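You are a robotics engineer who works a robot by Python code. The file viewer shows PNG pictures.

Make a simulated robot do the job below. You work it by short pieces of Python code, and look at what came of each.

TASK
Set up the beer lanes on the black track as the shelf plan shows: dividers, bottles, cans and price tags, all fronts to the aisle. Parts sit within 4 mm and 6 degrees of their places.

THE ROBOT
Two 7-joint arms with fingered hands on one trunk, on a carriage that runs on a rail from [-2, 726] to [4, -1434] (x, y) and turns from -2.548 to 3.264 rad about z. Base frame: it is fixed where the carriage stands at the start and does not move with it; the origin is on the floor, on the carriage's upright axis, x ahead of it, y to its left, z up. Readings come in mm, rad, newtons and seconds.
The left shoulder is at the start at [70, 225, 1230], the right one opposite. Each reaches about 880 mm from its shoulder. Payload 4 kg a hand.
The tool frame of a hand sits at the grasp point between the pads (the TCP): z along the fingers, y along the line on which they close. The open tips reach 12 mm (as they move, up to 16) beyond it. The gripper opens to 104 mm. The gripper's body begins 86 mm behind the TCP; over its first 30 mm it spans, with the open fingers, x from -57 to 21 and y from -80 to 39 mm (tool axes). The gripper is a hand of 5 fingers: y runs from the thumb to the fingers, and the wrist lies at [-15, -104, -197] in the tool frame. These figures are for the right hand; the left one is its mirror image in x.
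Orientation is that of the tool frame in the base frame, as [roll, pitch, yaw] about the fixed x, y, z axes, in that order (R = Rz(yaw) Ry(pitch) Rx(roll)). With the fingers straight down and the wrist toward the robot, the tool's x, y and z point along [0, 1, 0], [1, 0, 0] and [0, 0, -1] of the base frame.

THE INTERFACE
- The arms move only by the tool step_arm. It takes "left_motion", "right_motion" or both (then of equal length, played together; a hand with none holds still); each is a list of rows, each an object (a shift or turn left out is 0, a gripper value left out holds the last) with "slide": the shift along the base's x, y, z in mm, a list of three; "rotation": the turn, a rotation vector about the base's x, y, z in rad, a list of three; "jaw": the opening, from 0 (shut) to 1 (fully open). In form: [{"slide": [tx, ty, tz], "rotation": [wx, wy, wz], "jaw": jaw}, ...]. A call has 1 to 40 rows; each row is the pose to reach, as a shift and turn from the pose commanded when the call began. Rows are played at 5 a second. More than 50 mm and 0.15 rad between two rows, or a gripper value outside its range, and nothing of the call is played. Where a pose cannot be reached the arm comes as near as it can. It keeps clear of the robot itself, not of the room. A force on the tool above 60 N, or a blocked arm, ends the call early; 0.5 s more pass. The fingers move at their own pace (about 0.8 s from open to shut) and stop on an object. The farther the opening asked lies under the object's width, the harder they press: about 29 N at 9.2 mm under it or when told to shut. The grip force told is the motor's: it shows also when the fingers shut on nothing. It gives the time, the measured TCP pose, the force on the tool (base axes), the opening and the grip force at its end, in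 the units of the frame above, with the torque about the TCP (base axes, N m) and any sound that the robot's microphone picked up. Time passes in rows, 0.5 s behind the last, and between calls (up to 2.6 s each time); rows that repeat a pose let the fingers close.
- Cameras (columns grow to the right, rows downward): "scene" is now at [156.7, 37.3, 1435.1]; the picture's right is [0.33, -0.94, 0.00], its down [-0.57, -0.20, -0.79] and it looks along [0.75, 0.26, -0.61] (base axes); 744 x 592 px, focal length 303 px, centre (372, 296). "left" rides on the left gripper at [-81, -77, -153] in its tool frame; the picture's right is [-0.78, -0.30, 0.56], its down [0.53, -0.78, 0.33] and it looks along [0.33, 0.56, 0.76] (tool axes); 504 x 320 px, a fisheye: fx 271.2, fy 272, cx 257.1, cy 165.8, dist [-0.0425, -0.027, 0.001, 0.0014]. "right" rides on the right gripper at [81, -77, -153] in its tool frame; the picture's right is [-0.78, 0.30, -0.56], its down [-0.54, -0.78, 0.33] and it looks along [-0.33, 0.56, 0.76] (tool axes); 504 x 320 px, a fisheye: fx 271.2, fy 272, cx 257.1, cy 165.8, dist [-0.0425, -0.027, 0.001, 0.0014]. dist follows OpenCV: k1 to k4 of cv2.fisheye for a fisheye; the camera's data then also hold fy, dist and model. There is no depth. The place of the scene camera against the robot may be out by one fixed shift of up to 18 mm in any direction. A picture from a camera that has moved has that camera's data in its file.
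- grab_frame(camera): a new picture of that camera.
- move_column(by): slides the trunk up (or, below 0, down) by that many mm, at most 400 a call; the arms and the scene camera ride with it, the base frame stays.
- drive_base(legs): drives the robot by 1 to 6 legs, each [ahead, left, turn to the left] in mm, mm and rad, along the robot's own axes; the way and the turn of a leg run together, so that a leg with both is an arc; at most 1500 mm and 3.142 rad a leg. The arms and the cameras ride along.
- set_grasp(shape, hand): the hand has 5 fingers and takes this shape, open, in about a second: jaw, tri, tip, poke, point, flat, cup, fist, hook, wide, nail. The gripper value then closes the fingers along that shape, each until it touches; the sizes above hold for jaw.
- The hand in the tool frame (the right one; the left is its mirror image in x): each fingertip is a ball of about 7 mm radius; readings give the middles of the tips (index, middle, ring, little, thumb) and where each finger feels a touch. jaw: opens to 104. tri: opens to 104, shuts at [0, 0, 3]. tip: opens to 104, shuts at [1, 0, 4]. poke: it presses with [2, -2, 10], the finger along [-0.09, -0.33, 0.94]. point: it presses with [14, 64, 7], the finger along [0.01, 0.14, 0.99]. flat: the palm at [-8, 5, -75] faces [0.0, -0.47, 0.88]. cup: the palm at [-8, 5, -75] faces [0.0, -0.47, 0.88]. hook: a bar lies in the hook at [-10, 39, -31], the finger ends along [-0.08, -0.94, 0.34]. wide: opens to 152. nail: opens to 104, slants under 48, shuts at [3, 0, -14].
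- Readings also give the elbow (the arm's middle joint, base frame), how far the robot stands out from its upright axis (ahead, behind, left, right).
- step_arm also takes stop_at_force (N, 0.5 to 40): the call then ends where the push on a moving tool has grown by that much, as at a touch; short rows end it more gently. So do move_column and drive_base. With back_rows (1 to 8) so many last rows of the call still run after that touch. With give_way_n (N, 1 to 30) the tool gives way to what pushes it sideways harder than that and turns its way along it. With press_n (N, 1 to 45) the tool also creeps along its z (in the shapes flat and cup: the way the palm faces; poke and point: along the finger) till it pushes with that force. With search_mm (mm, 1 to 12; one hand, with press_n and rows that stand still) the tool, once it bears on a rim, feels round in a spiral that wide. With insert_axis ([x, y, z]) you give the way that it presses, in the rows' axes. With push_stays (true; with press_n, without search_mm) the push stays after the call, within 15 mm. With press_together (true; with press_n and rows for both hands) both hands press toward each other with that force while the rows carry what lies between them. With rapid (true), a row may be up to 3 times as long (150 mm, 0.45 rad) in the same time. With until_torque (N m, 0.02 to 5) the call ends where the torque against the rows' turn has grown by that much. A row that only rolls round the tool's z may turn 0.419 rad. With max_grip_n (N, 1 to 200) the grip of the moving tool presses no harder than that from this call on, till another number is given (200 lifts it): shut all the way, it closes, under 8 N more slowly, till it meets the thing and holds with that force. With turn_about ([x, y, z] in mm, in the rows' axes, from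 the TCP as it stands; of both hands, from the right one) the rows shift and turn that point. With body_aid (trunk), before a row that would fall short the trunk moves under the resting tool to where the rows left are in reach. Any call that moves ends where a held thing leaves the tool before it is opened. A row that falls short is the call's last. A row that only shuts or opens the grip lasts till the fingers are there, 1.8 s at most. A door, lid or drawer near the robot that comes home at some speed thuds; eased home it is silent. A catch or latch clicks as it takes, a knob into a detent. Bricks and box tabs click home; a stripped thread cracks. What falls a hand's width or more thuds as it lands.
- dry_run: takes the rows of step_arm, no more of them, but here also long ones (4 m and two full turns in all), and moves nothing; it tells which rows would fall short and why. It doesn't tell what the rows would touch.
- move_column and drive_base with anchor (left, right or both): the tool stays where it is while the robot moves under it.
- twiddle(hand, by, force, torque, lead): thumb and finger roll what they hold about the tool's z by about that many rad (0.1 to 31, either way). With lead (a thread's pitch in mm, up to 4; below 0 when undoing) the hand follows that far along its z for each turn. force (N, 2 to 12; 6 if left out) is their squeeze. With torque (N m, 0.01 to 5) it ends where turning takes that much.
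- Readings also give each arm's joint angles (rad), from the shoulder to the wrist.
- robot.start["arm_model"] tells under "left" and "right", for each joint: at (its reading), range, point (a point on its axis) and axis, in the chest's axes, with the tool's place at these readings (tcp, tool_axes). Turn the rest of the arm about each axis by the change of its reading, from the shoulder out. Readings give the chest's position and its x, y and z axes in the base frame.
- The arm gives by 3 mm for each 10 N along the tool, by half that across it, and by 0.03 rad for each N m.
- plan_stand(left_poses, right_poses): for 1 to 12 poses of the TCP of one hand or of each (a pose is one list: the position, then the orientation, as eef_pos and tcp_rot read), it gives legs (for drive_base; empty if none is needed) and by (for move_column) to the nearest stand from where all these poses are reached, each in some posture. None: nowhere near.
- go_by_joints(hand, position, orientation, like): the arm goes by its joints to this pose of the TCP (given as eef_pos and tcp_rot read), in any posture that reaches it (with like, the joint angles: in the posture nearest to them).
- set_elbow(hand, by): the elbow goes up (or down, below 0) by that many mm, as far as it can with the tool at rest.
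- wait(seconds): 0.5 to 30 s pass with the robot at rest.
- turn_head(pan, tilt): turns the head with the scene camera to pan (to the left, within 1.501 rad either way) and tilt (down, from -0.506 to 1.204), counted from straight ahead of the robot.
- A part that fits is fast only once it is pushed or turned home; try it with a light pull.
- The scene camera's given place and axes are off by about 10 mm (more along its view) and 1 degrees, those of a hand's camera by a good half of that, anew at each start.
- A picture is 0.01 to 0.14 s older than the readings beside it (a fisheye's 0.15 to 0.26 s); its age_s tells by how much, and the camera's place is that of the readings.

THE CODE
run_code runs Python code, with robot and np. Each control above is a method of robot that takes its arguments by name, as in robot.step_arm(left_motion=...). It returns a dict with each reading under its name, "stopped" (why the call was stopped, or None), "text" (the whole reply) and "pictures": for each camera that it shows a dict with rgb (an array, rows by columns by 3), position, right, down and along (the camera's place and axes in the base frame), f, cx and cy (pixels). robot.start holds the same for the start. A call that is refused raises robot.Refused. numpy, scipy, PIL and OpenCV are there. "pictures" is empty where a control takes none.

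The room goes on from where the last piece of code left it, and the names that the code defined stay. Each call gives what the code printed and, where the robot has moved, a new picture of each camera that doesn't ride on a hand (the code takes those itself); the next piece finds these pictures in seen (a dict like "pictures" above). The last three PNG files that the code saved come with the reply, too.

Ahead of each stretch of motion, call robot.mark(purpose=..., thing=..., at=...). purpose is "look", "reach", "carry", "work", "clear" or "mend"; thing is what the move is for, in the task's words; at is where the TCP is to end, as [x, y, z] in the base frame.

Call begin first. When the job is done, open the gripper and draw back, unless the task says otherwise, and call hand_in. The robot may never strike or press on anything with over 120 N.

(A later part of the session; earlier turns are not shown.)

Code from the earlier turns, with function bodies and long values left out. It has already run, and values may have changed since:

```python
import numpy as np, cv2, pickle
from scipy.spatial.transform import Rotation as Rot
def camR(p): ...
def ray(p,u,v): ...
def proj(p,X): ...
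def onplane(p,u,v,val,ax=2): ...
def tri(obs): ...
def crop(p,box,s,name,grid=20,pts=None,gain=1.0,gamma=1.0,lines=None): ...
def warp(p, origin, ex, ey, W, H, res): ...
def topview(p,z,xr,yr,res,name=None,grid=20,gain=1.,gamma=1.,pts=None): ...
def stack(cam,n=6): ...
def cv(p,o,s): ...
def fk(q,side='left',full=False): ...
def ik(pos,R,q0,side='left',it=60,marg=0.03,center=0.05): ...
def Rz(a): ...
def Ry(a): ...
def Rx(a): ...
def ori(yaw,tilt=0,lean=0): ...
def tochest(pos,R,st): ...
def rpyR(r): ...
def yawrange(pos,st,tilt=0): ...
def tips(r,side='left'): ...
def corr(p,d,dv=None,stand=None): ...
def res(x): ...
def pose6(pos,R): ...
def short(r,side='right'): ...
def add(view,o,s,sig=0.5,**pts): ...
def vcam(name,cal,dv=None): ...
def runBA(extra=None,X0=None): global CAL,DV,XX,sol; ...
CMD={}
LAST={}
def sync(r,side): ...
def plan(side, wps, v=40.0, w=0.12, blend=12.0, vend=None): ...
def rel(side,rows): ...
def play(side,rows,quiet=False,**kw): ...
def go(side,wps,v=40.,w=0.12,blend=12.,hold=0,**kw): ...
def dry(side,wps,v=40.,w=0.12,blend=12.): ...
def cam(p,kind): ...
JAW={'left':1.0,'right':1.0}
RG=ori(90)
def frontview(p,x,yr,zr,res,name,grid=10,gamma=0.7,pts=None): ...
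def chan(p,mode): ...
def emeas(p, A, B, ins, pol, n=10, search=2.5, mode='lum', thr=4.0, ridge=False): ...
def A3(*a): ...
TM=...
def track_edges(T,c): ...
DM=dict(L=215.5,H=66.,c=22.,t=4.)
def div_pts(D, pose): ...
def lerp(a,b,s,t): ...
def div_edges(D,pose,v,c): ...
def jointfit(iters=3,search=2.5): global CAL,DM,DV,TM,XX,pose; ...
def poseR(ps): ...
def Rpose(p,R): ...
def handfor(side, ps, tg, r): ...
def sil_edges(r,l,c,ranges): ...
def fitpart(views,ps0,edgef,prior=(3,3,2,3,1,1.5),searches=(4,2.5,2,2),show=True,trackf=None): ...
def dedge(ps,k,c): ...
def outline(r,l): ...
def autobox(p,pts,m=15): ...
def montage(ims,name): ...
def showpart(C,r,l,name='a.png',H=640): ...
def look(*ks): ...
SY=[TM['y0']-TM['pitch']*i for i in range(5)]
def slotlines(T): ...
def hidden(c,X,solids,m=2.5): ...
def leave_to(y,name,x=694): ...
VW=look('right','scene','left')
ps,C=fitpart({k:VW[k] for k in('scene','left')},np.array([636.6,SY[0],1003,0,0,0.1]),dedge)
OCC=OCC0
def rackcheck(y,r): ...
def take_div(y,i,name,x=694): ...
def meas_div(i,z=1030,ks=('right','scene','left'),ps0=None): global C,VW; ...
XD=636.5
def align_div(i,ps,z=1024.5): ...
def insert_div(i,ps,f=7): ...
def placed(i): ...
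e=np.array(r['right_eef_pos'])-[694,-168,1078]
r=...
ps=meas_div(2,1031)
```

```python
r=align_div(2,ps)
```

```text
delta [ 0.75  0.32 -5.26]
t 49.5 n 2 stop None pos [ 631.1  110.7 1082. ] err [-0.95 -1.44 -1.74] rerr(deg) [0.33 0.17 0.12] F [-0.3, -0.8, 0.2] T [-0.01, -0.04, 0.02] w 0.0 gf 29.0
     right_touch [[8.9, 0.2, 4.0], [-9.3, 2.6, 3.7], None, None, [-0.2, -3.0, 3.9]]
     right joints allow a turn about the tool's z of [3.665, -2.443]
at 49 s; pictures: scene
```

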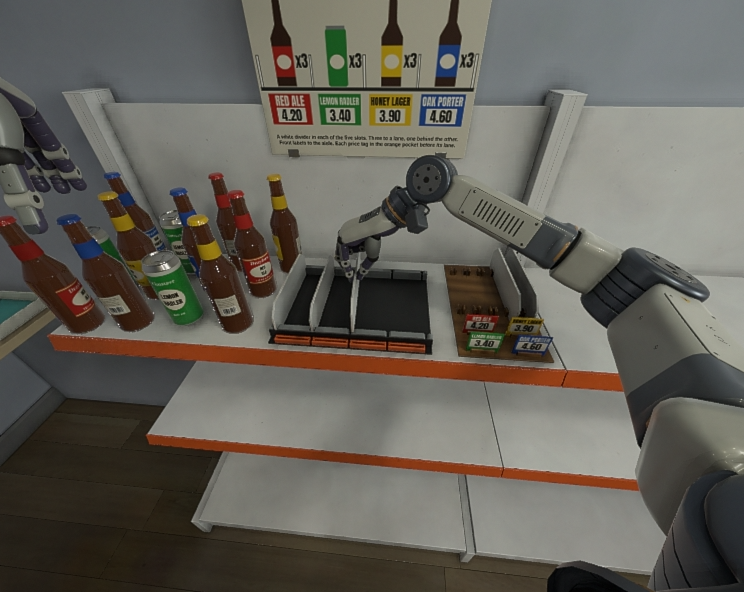

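```python
ps=meas_div(2,1025)
```

```text
right [-0.02  0.02  0.2   1.69 -0.22  1.04] fb -0.3(12) fa -0.1(16) bc 0.2(4) bt -0.0(4) bd -0.5(4) fs 0.4(3) sf -0.0(22) d5 -0.0(30) d0 -0.2(5) d1 0.3(5) d2 -0.2(6) d4 -0.2(4)
  scene [0.   0.04 0.   0.07 0.27 0.7 ] R 0.1(12) fb 0.2(20) fa 0.3(20) bc -0.1(16) bs -0.2(8) fs -0.1(6) sf -0.0(30) d5 0.2(14) d0 0.1(5) d1 0.1(4) d2 -0.1(4)
  left [-0.09 -0.02 -0.09  0.15 -0.68  0.07] L -0.0(12) fb -0.2(10) fa -0.1(10) bc -0.1(9) bt -0.1(10) bd 0.1(9) sf 0.0(15) d5 -0.4(1)
pose [ 636.64  113.21 1024.3     0.82    0.49    3.63] +- [0.22 0.26 0.55 0.21 0.36 0.14]
corners [[ 529.73  106.42 1025.21]
 [ 743.55  120.   1023.4 ]] slot y 111.82824703857881
at 49 s; pictures: a.png
```

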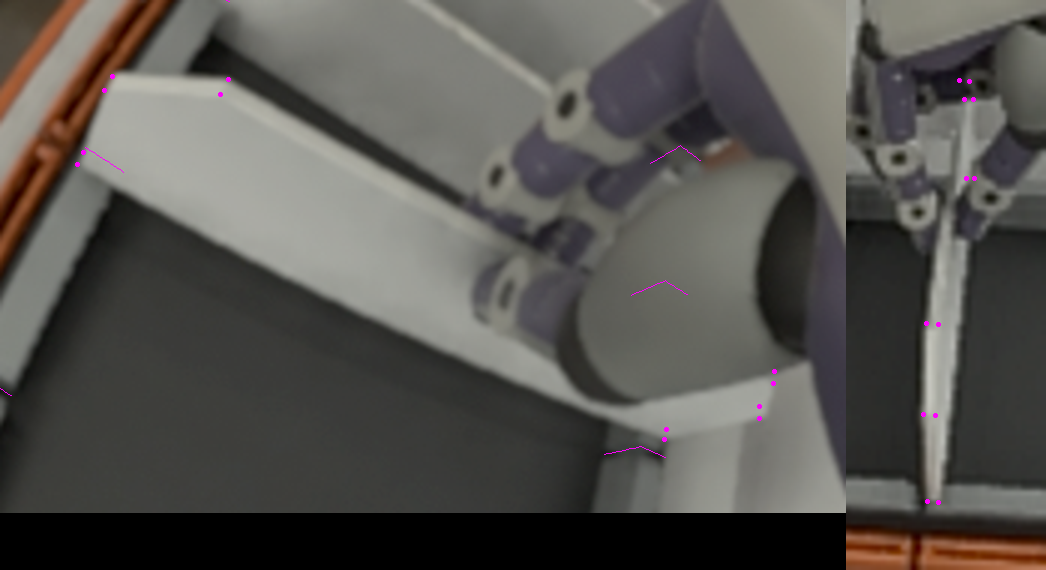

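```python
print(LAST['r']['right_fingertips']); ps=meas_div(2,ps0=ps)
crop(C['right'],(200,120,400,290),6,'b.png',gamma=0.7,grid=0)
```

```text
[[10.5, 4.0, 4.1], [-10.1, 5.9, 3.7], [-25.3, -4.5, -65.3], [-37.1, -5.1, -71.2], [-0.1, -7.0, 2.5]]
  right [-0.02  0.02  0.2   1.7  -0.21  1.04] fb -0.4(12) fa -0.1(16) bc 0.2(4) bt 0.0(4) bd -0.4(4) fs 0.4(3) sf -0.0(22) d5 -0.0(30) d0 -0.2(5) d1 0.3(5) d2 -0.2(6) d4 -0.2(4)
  scene [0.   0.05 0.   0.1  0.27 0.7 ] R 0.1(12) fb 0.2(20) fa 0.3(20) bc -0.1(16) bs -0.2(8) fs -0.1(6) sf -0.0(30) d5 0.2(14) d0 0.1(5) d1 0.1(4) d2 -0.0(4)
  left [-0.09 -0.02 -0.09  0.16 -0.68  0.06] L -0.0(12) fb -0.2(10) fa -0.1(10) bc -0.1(9) bt -0.1(10) bd 0.1(9) sf 0.0(15) d5 -0.4(1)
pose [ 636.64  113.23 1024.3     0.82    0.52    3.65] +- [0.22 0.26 0.55 0.21 0.36 0.14]
corners [[ 529.74  106.41 1025.27]
 [ 743.55  120.04 1023.33]] slot y 111.82824703857881
at 49 s; pictures: a.png, b.png
```

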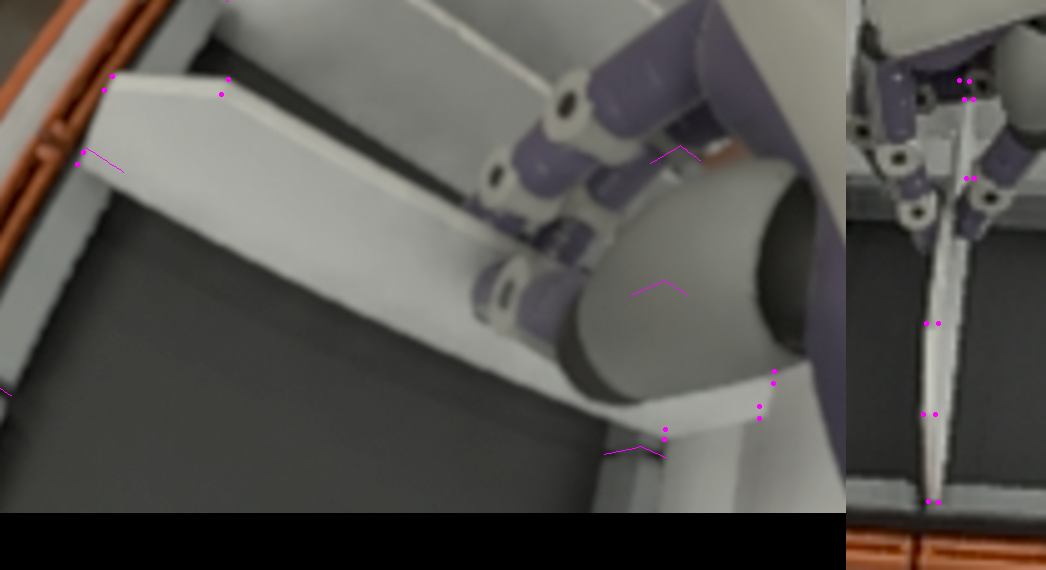

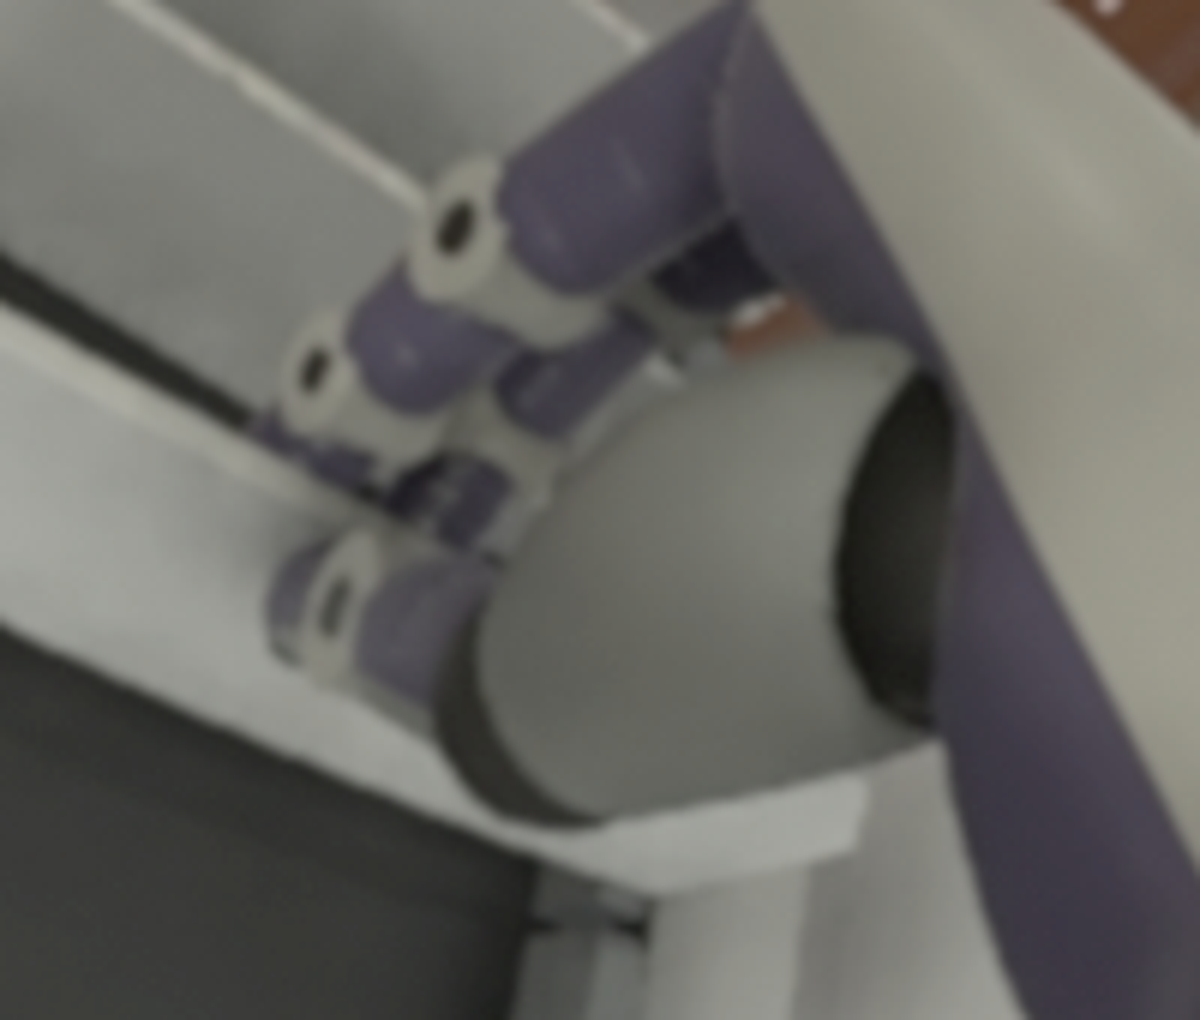

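```python
r=align_div(2,ps,1025); print(r['right_fingertips'])
```

```text
delta [-0.81 -0.13  0.67]
t 50.4 n 3 stop None pos [ 630.3  111.2 1083.7] err [-0.93 -0.82 -0.72] rerr(deg) [0.25 0.06 0.02] F [-0.2, 0.1, -1.5] T [0.03, 0.01, 0.0] w 0.0 gf 28.2
     right_touch [[8.5, 0.7, 4.5], [-10.0, 2.9, 3.4], None, None, [-1.3, -3.2, 3.3]]
     right joints allow a turn about the tool's z of [3.316, -2.443]
[[8.3, 5.6, 3.7], [-10.1, 5.9, 3.7], [-25.3, -4.5, -65.3], [-37.1, -5.1, -71.2], [-0.1, -7.0, 2.5]]
at 50 s; pictures: scene
```

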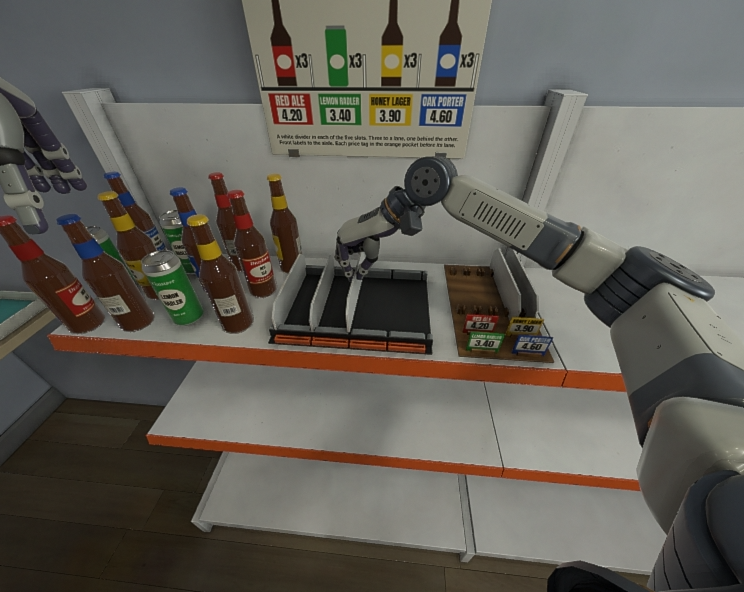

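```python
ps=meas_div(2,1025)
```

```text
right [-0.14  0.03  0.71  1.89 -0.66 -0.94] fb -0.4(13) fa -0.4(15) bc 0.3(5) bt -0.0(5) bd -0.4(4) fs -0.1(3) sf 0.0(22) d5 -0.0(30) d0 0.2(5) d1 -0.2(5) d2 0.1(6) d4 0.0(4)
  scene [ 0.01  0.02  0.02  0.47 -0.35 -0.08] R -0.1(12) fb 0.2(20) fa 0.3(20) bc -0.1(16) fs -0.0(6) bs -0.1(6) sf -0.0(30) d5 0.1(14) d0 0.1(5) d1 0.3(4) d2 0.1(4)
  left [-0.11 -0.01 -0.1   0.19 -0.73  0.12] L -0.0(12) fb -0.2(10) fa -0.1(10) bc -0.0(9) bt -0.1(10) bd 0.1(9) sf 0.1(15)
pose [ 636.87  113.19 1019.61   -1.11   -0.88   -0.  ] +- [0.22 0.27 0.58 0.23 0.37 0.14]
corners [[ 529.75  113.19 1017.97]
 [ 743.99  113.19 1021.25]] slot y 111.82824703857881
at 50 s; pictures: a.png
```

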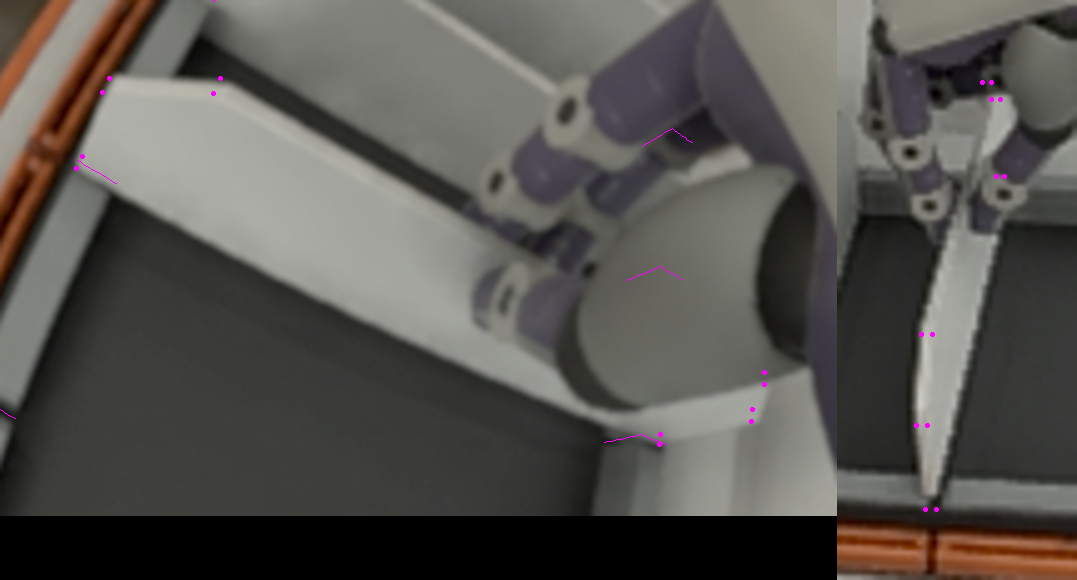

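```python
def meas_div(i,zpick,ks=('right','scene'),ps0=None,new=True,pp=0.6):
    global VW,C
    if new: VW=look(*ks)
    z=LAST['r']['right_eef_pos'][2]-zpick+TM['zf']
    p0=np.array([636.6,SY[i],z,0,0,0.1]) if ps0 is None else np.r_[ps0[:2],z,ps0[3],0,ps0[5]]
    ps,C=fitpart(VW,p0,dedge,prior=(3,3,0.4,3,pp,1.5),searches=(6,4,2.5,2))
    a,b=div_pts(DM,ps); print('corners',((a+b)/2)[[0,5]],'slot y',SY[i],'z prior',z)
    bx=autobox(C['right'],np.r_[a,b],25); i1=crop(C['right'],bx,3,'a.png',gamma=0.7,lines=slotlines(TM),grid=0,pts=np.r_[a,b])
    i2=crop(C['scene'],autobox(C['scene'],np.r_[a,b]),7,'a.png',gamma=0.7,grid=0,pts=np.r_[a,b]); montage([i1,i2],'a.png')
    return ps
ps=meas_div(2,1061.2)
```

```text
right [-0.15  0.05  0.71  1.95 -0.6  -0.88] fb -0.4(13) fa -0.3(15) bc 0.3(5) bt -0.0(5) bd -0.5(4) fs -0.1(3) sf 0.0(22) d5 -0.0(30) d0 0.1(5) d1 -0.2(5) d2 0.1(6) d4 0.1(4)
  scene [ 0.01  0.02  0.03  0.54 -0.42 -0.14] R -0.1(12) fb 0.2(20) fa 0.3(20) bc -0.1(16) fs 0.0(6) bs -0.1(6) sf -0.0(30) d5 0.2(14) d0 0.1(5) d1 0.3(4) d2 0.1(4)
pose [ 636.82  113.19 1019.68   -1.06   -0.71    0.06] +- [0.21 0.27 0.57 0.23 0.34 0.14]
corners [[ 529.69  113.08 1018.36]
 [ 743.94  113.3  1021.  ]] slot y 111.82824703857881 z prior 1025.2427240217714
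at 50 s; pictures: a.png
```

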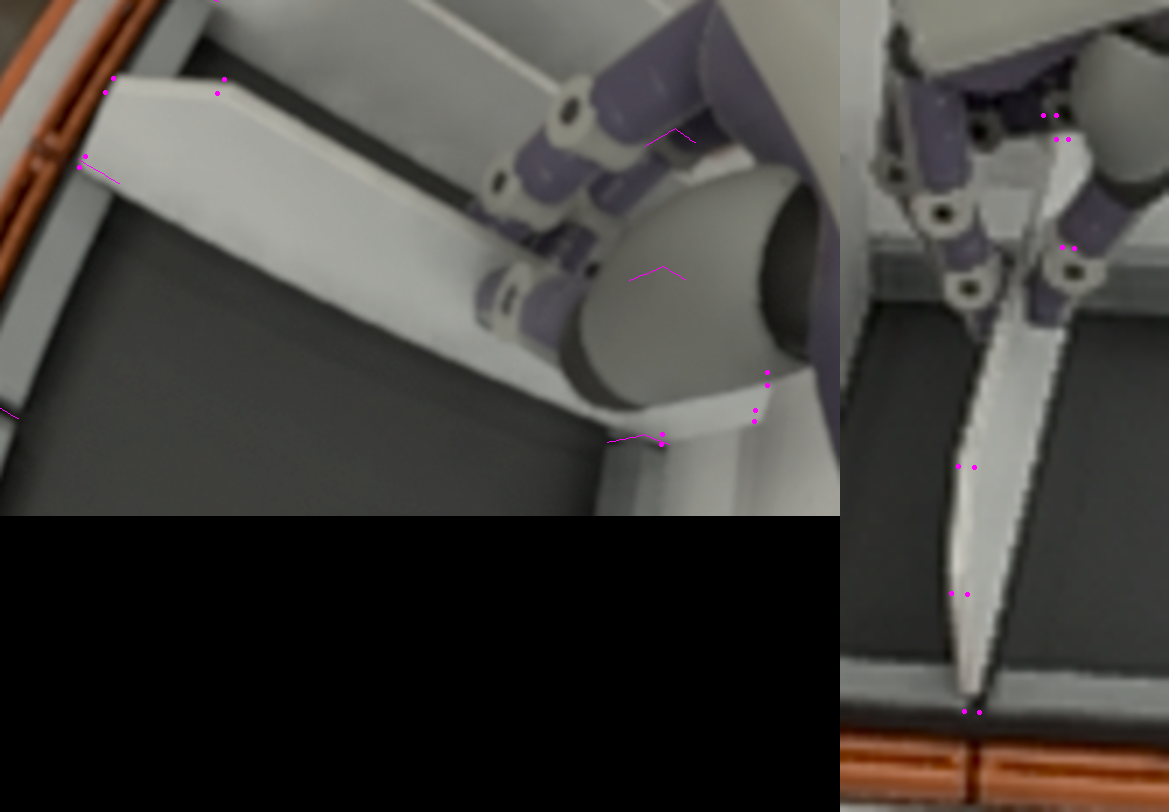

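```python
pe=np.array([636.8,112.5,1025.3,-0.5,0,0.1]); a,b=div_pts(DM,pe)
TL=[(e[1],e[2]) for e in track_edges(TM,VW['right']['position']) if e[0] in('fa','fb','bc','bt','sf','R')]+slotlines(TM)
a1,b1=div_pts(DM,np.array([636.3,SY[1],1002.7,0,0,0.1]))
crop(VW['right'],(40,100,400,320),4,'a.png',gamma=0.7,grid=0,lines=TL+[(a[i],a[(i+1)%6]) for i in range(6)]+[(a1[5],a1[0]),(b1[2],b1[3])])
print(LAST['r']['right_eef_pos'],VW['right']['position'],VW['right']['age_s'])
```

```text
[630.3, 111.2, 1083.7] [ 540.81   22.71 1226.38] 0.241
at 50 s; pictures: a.png
```

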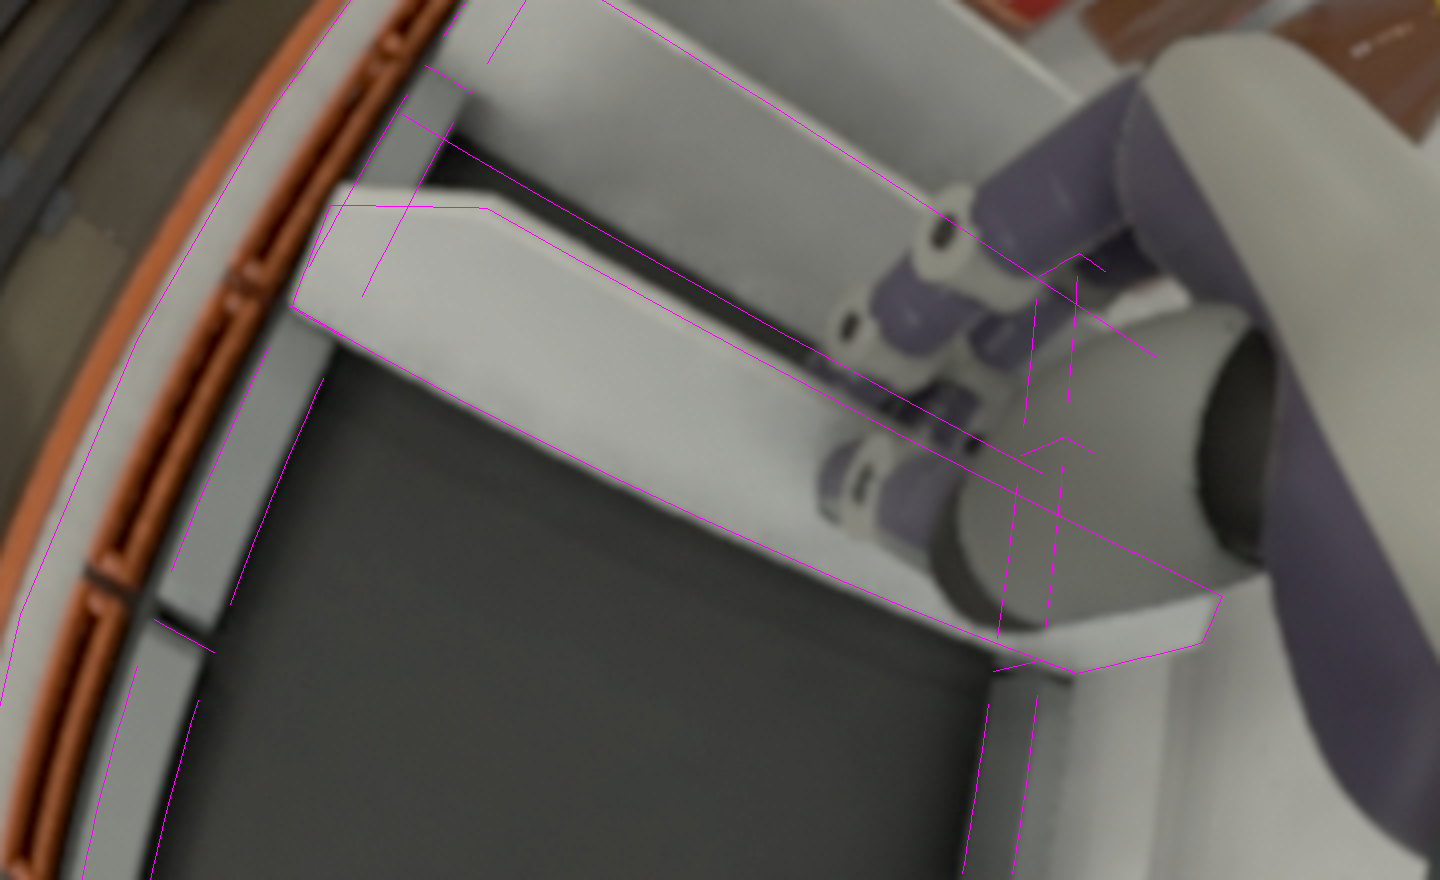

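```python
LAST['r']=robot.wait(seconds=0.5); short(LAST['r'])
ps=meas_div(2,1061.2)
```

```text
t 50.9 stopped None pos [630.5, 111.2, 1083.6] rot [3.028, 0.021, 3.054] F [-0.5, -0.1, -0.7] T [0.02, 0.0, -0.01] w 0.0 gf 28.6 q [1.274, 0.953, -1.044, 1.637, 1.653, -1.14, -0.367]
   right_touch [[8.6, 0.7, 3.5], [-9.9, 1.7, 3.9], None, None, [-0.7, -3.4, 2.9]]
  right [-0.    0.01 -0.09 -0.09  0.26  0.14] fb -0.4(11) fa -0.4(14) bc 0.2(5) bt -0.2(5) bd -0.2(4) fs 0.3(3) sf 0.0(22) d5 -0.0(30) d0 -0.3(5) d1 0.3(5) d2 -0.3(6) d4 -0.3(4)
  scene [0.   0.04 0.   0.14 0.1  0.5 ] R -0.0(12) fb 0.2(20) fa 0.3(20) bc -0.1(16) fs -0.1(6) bs -0.2(6) sf -0.0(30) d5 0.2(14) d0 -0.0(5) d1 0.2(4) d2 -0.0(4)
pose [ 637.27  111.69 1024.24   -0.1    -0.02   -1.42] +- [0.21 0.25 0.45 0.21 0.31 0.13]
corners [[ 530.18  114.34 1024.21]
 [ 744.37  109.03 1024.28]] slot y 111.82824703857881 z prior 1025.1427240217713
at 51 s; pictures: scene, a.png
```

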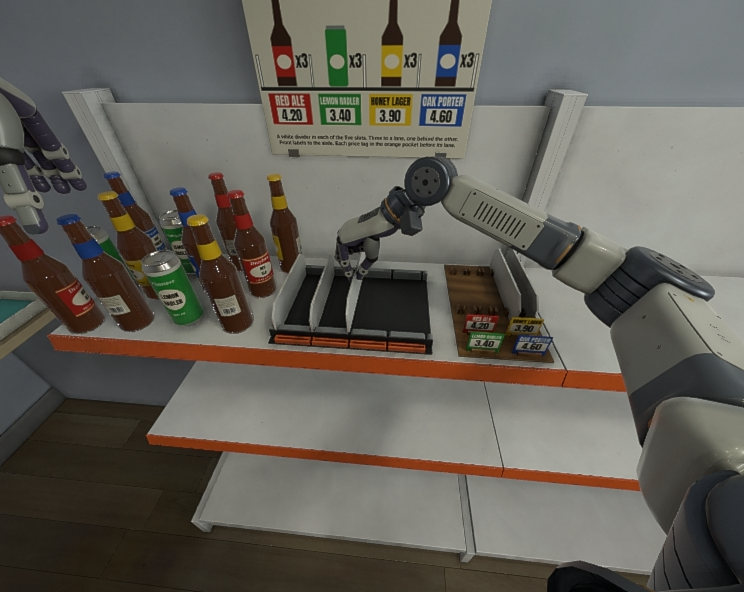

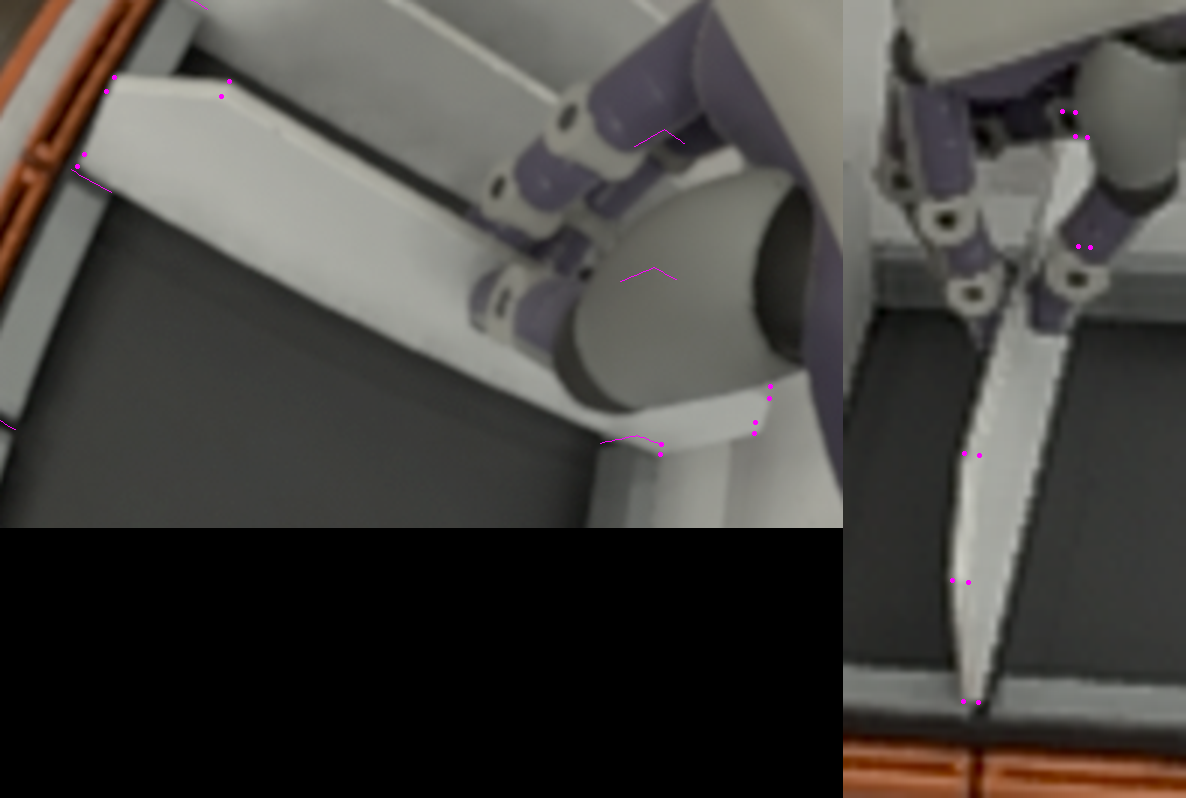

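```python
def align_div(i,ps,z=1024.3):
    tg=np.array([XD,SY[i]+0.1,z,0,0,0.12]); p,R=handfor('right',ps,tg,LAST['r']); print('delta',p-CMD['right'][0])
    return go('right',[(p,R,None,5)],w=0.04,blend=0,hold=2)
r=align_div(2,ps); print(r['right_fingertips']); ps=meas_div(2,1061.2)
```

```text
delta [-0.74 -0.05  0.06]
t 51.5 n 3 stop None pos [ 630.2  112.2 1083.3] err [-0.29  0.23 -1.17] rerr(deg) [0.2  0.1  0.09] F [-0.2, 0.1, -0.7] T [0.02, 0.01, -0.01] w 0.0 gf 29.2
     left_mean force [0.35, -0.28, 0.49]
     right_mean force [-0.26, -0.68, -0.19]
     right_touch [[7.7, 0.8, 4.3], [-10.2, 1.9, 3.3], None, None, [-1.2, -2.4, 3.5]]
     right joints allow a turn about the tool's z of [3.316, -2.443]
[[8.3, 5.6, 3.7], [-10.1, 5.9, 3.7], [-25.3, -4.5, -65.3], [-37.1, -5.1, -71.2], [-0.1, -7.0, 2.5]]
  right [ 0.02  0.02 -0.2  -0.13  0.67  0.59] fb -0.4(12) fa -0.4(15) bc 0.2(4) bt -0.2(4) bd -0.1(4) fs 0.2(3) sf 0.0(22) d5 0.0(30) d0 -0.2(5) d1 0.3(5) d2 -0.3(6) d4 -0.2(4)
  scene [0.01 0.03 0.   0.18 0.02 0.39] R -0.0(12) fb 0.3(20) fa 0.3(20) bc -0.1(16) fs -0.1(6) bs -0.1(6) sf -0.0(30) d5 0.1(14) d0 0.1(5) d1 0.2(4) d2 0.0(4)
pose [ 637.45  112.71 1024.38   -0.1    -0.13   -0.01] +- [0.21 0.24 0.38 0.21 0.31 0.13]
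corners [[ 530.32  112.73 1024.14]
 [ 744.58  112.7  1024.62]] slot y 111.82824703857881 z prior 1024.8427240217713
at 52 s; pictures: scene, a.png
```

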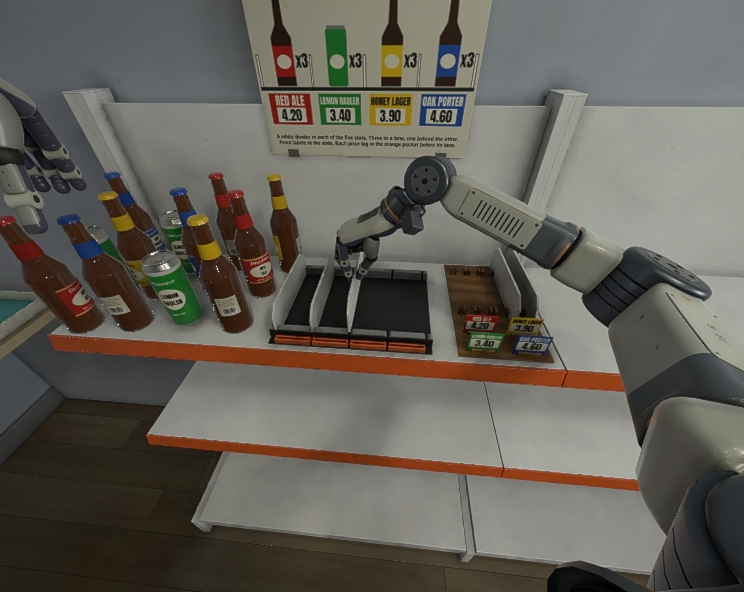

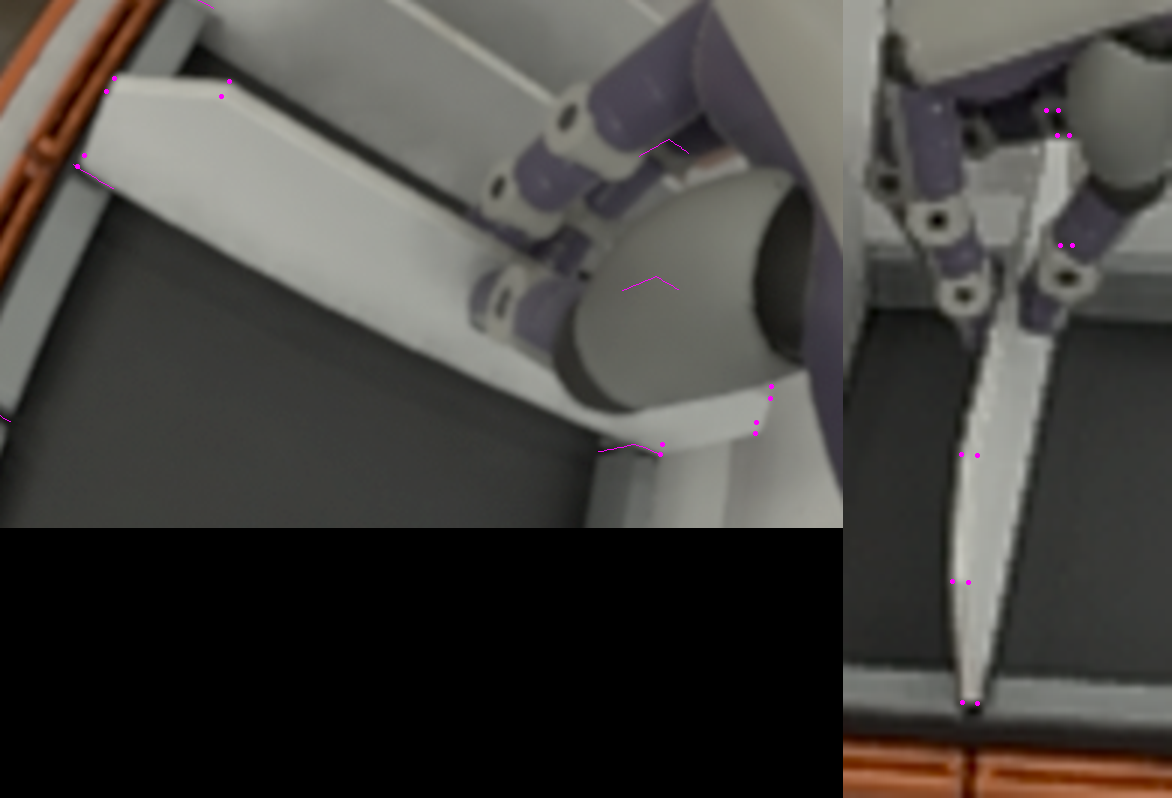

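```python
r=insert_div(2,ps); ps=meas_div(2,1061.2,pp=2)
```

```text
floor expected at TCP z 1061.6624056111611
t 53.2 n 7 stop stopped in row 6 (right hand): the force on the tool changed by as much as was asked; the commanded pose now lies on the row's line, as far along as the tool got pos [ 631.8  111.6 1072.9] err [ 2.12  0.63 13.55] rerr(deg) [ 0.23  0.02 -0.27] F [3.9, -0.4, 1.7] T [0.01, 0.07, 0.01] w 0.0 gf 29.6
     right_touch [[7.6, 1.7, 4.0], [-10.9, 2.2, 3.1], None, None, [-0.7, -2.5, 2.7]]
     right joints allow a turn about the tool's z of [3.316, -2.443]
     stopped in row 6 (right hand) the force on the tool changed by as much as was asked; the commanded pose now lies on the row's line, as far along as the tool got
  right [ 0.   -0.   -0.07 -0.9   0.66 -0.31] fb -0.3(12) fa -0.4(16) bc 0.1(4) bt -0.3(5) bd 0.2(4) fs 0.3(3) sf 0.1(22) d5 -0.0(30) d0 -0.2(5) d1 0.4(5) d2 -0.2(6) d4 -0.3(4)
  scene [0.01 0.03 0.   0.06 0.09 0.61] R 0.0(12) fb 0.2(20) fa 0.3(20) bc -0.1(15) fs -0.2(6) bs -0.1(6) sf -0.0(30) d5 0.2(14) d0 0.0(5) d1 0.1(4) d2 -0.0(4)
pose [ 635.38  111.96 1012.91    0.2     3.61    0.06] +- [0.22 0.26 0.51 0.22 0.35 0.14]
corners [[ 528.47  111.85 1019.66]
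 [ 742.3   112.08 1006.16]] slot y 111.82824703857881 z prior 1014.4427240217715
at 53 s; pictures: scene, a.png
```

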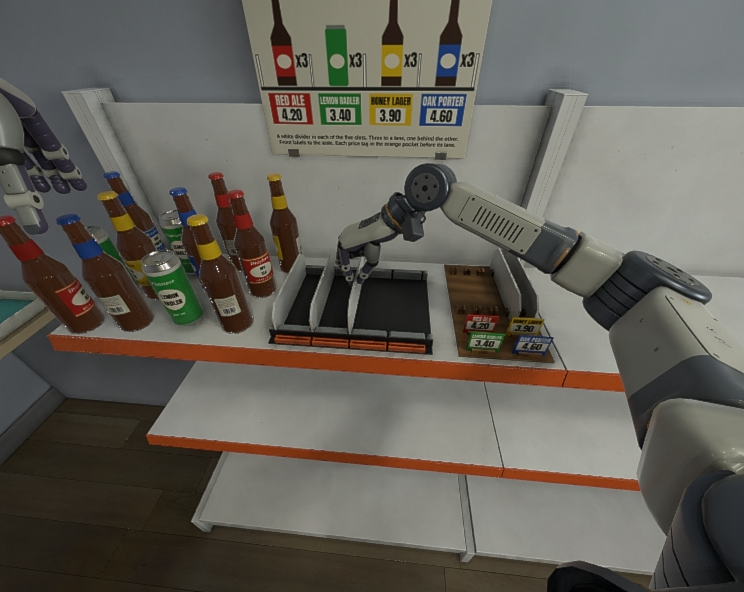

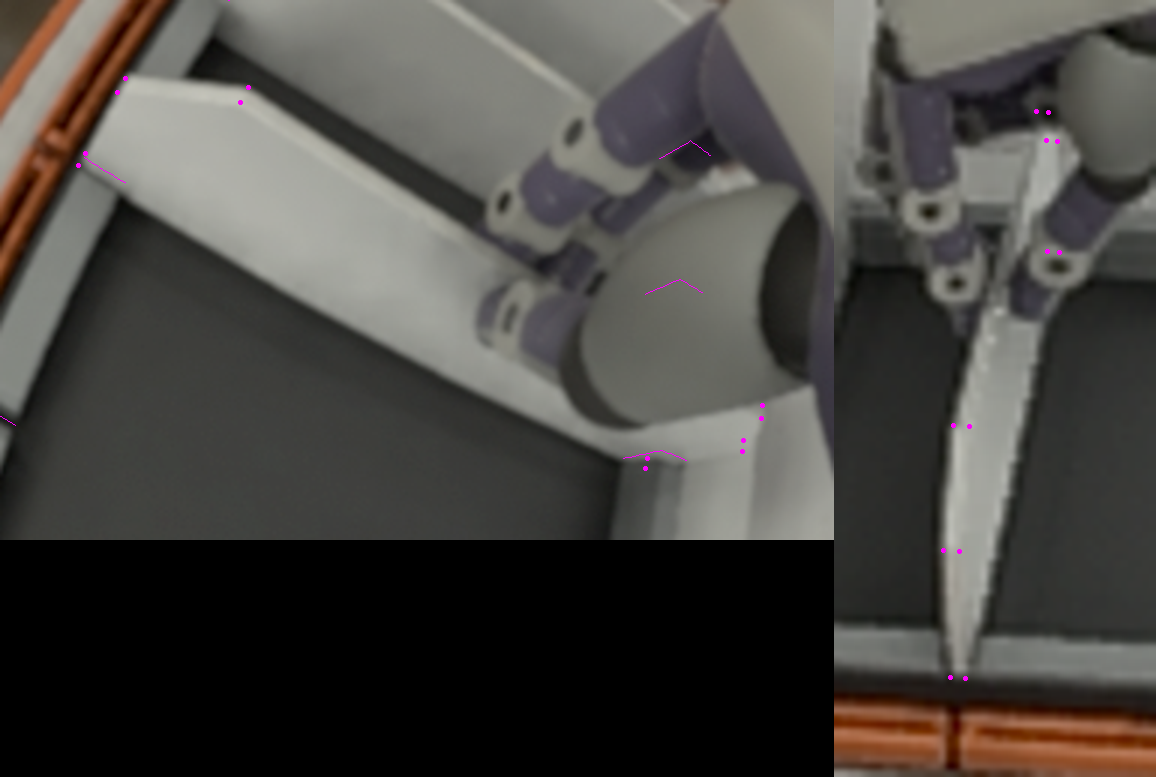

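```python
p,R=CMD['right']
robot.mark(purpose='mend',thing='third divider',at=(p+[2,0,3]).tolist())
r=go('right',[(p+[2.0,0,3.5],Ry(-1.0)@R,None,3)],blend=0,hold=2); ps=meas_div(2,1061.2,pp=3)
```

```text
t 54.4 n 4 stop None pos [ 630.7  109.9 1076. ] err [-3.1 -1.7 -0.4] rerr(deg) [-0.45  0.17 -0.01] F [-0.3, 0.9, -1.6] T [0.0, 0.03, -0.02] w 0.0 gf 28.9
     left_mean force [0.26, 0.33, 0.0]
     right_mean force [0.33, 0.27, -0.05]
     right_touch [[8.2, 1.3, 3.9], [-9.3, 1.7, 2.7], None, None, [-0.9, -3.3, 3.3]]
     right joints allow a turn about the tool's z of [3.316, -2.443]
  right [ 0.03  0.24 -0.09  0.99 -0.07  0.46] fb -0.6(12) fa -0.4(16) bc 0.0(4) bt -0.3(4) bd 0.0(4) fs 0.3(3) sf -0.0(22) d5 0.0(29) d0 -0.2(5) d1 0.6(5) d2 -0.3(6) d4 -0.3(4)
  scene [-0.    0.04 -0.    0.1   0.12  0.57] R -0.0(12) fb 0.2(20) fa 0.3(20) bc -0.1(15) fs -0.2(6) bs -0.2(6) sf -0.0(30) d5 0.1(14) d0 0.1(5) d1 0.1(4) d2 -0.1(4)
pose [ 637.1   111.83 1015.86    0.16    0.54    0.19] +- [0.22 0.26 0.53 0.22 0.37 0.14]
corners [[ 529.98  111.48 1016.87]
 [ 744.23  112.18 1014.85]] slot y 111.82824703857881 z prior 1017.5427240217714
at 54 s; pictures: scene, a.png
```

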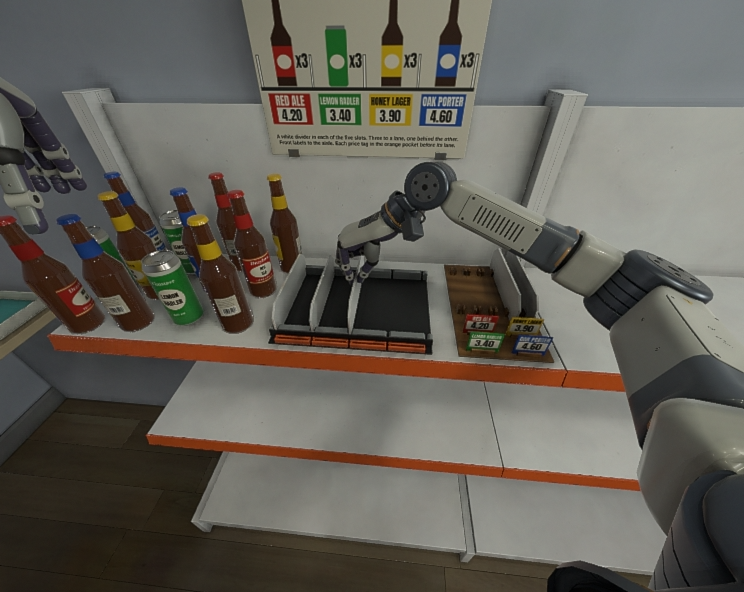

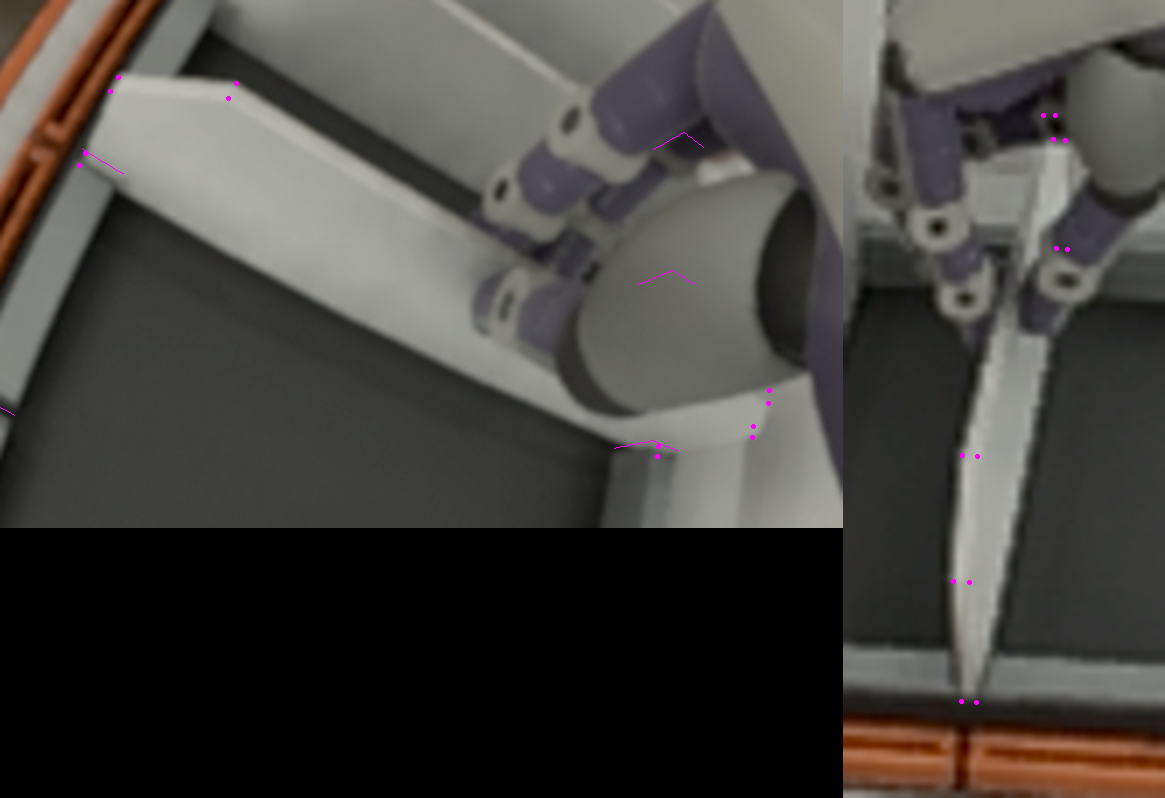

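```python
def play(side,rows,quiet=False,**kw):
    p0=CMD[side][0].copy(); R0=CMD[side][1].copy()
    r=robot.step_arm(**{side+'_motion':rel(side,rows)},**kw); LAST['r']=r
    JAW[side]=rows[-1][2]
    pm=np.array(r[side+'_eef_pos']); Rm=rpyR(r[side+'_tcp_rot'])
    if r['stopped'] and "row's line" in r['stopped']:
        Ps=[p0]+[q[0] for q in rows]; Rs=[R0]+[q[1] for q in rows]; best=(1e9,)
        for i in range(len(rows)):
            d=Ps[i+1]-Ps[i]; t=np.clip((pm-Ps[i])@d/max(d@d,1e-9),0,1); q=Ps[i]+t*d
            if np.linalg.norm(q-pm)<best[0]: best=(np.linalg.norm(q-pm),q,Rs[i+1] if t>.5 else Rs[i])
        CMD[side]=[best[1],best[2]]
    elif r['stopped'] or kw.get('press_n') or kw.get('give_way_n'): sync(r,side)
    else: CMD[side]=[rows[-1][0].copy(),rows[-1][1].copy()]
    if not quiet:
        print('t',r['time'],'n',len(rows),'stop',(r['stopped'] or '')[:90],'pos',pm,'err',pm-rows[-1][0],'rerr',np.degrees(Rot.from_matrix(Rm@rows[-1][1].T).as_rotvec()),'F',r.get(side+'_mean force',r[side+'_contact_force']),'T',r[side+'_ft_torque'],'w',r[side+'_width'],'gf',r[side+'_gripper_force'])
        for k in r:
            if k not in robot.start and k not in('pictures',) and 'mean force' not in k and 'allow' not in k and 'stopped' not in k: print('    ',k,r[k])
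    return r
sync(LAST['r'],'right'); p,R=CMD['right']
robot.mark(purpose='carry',thing='third divider',at=(p+[0,0,-15]).tolist())
r=go('right',[(p+[0.2,0,-18],None,None,4)],blend=0,stop_at_force=7); ps=meas_div(2,1061.2,pp=3)
```

```text
t 56.1 n 5 stop stopped in row 5 (right hand): the force on the tool changed by as much as was asked; the  pos [ 631.1  111.2 1062.5] err [0.2 1.3 4.5] rerr [-0.06 -0.11  0.06] F [-1.3, 0.5, 0.2] T [0.01, -0.02, 0.0] w 0.0 gf 28.8
     right_touch [[8.4, 1.5, 3.9], [-9.1, 2.4, 3.9], None, None, [0.0, -3.5, 3.4]]
  right [ 0.03  0.07 -0.04 -0.28  0.95  1.06] fb -0.5(13) fa -0.5(16) bc -0.1(4) bt -0.4(4) bd 0.3(4) fs 0.2(3) sf 0.1(20) d5 0.0(29) d0 -0.4(5) d1 0.3(5) d2 -0.3(6) d4 -0.2(4)
  scene [ 0.01  0.04  0.01  0.3  -0.01  0.42] R -0.0(12) fb 0.2(20) fa 0.3(20) bc -0.1(15) fs -0.2(6) bs -0.2(6) sf -0.0(30) d5 0.2(14) d0 -0.2(5) d1 0.2(4) d2 0.0(4)
pose [ 636.87  111.89 1003.79   -0.14    0.71    0.22] +- [0.25 0.24 0.35 0.22 0.38 0.14]
corners [[ 529.75  111.47 1005.12]
 [ 743.99  112.3  1002.46]] slot y 111.82824703857881 z prior 1004.0427240217714
at 56 s; pictures: scene, a.png
```

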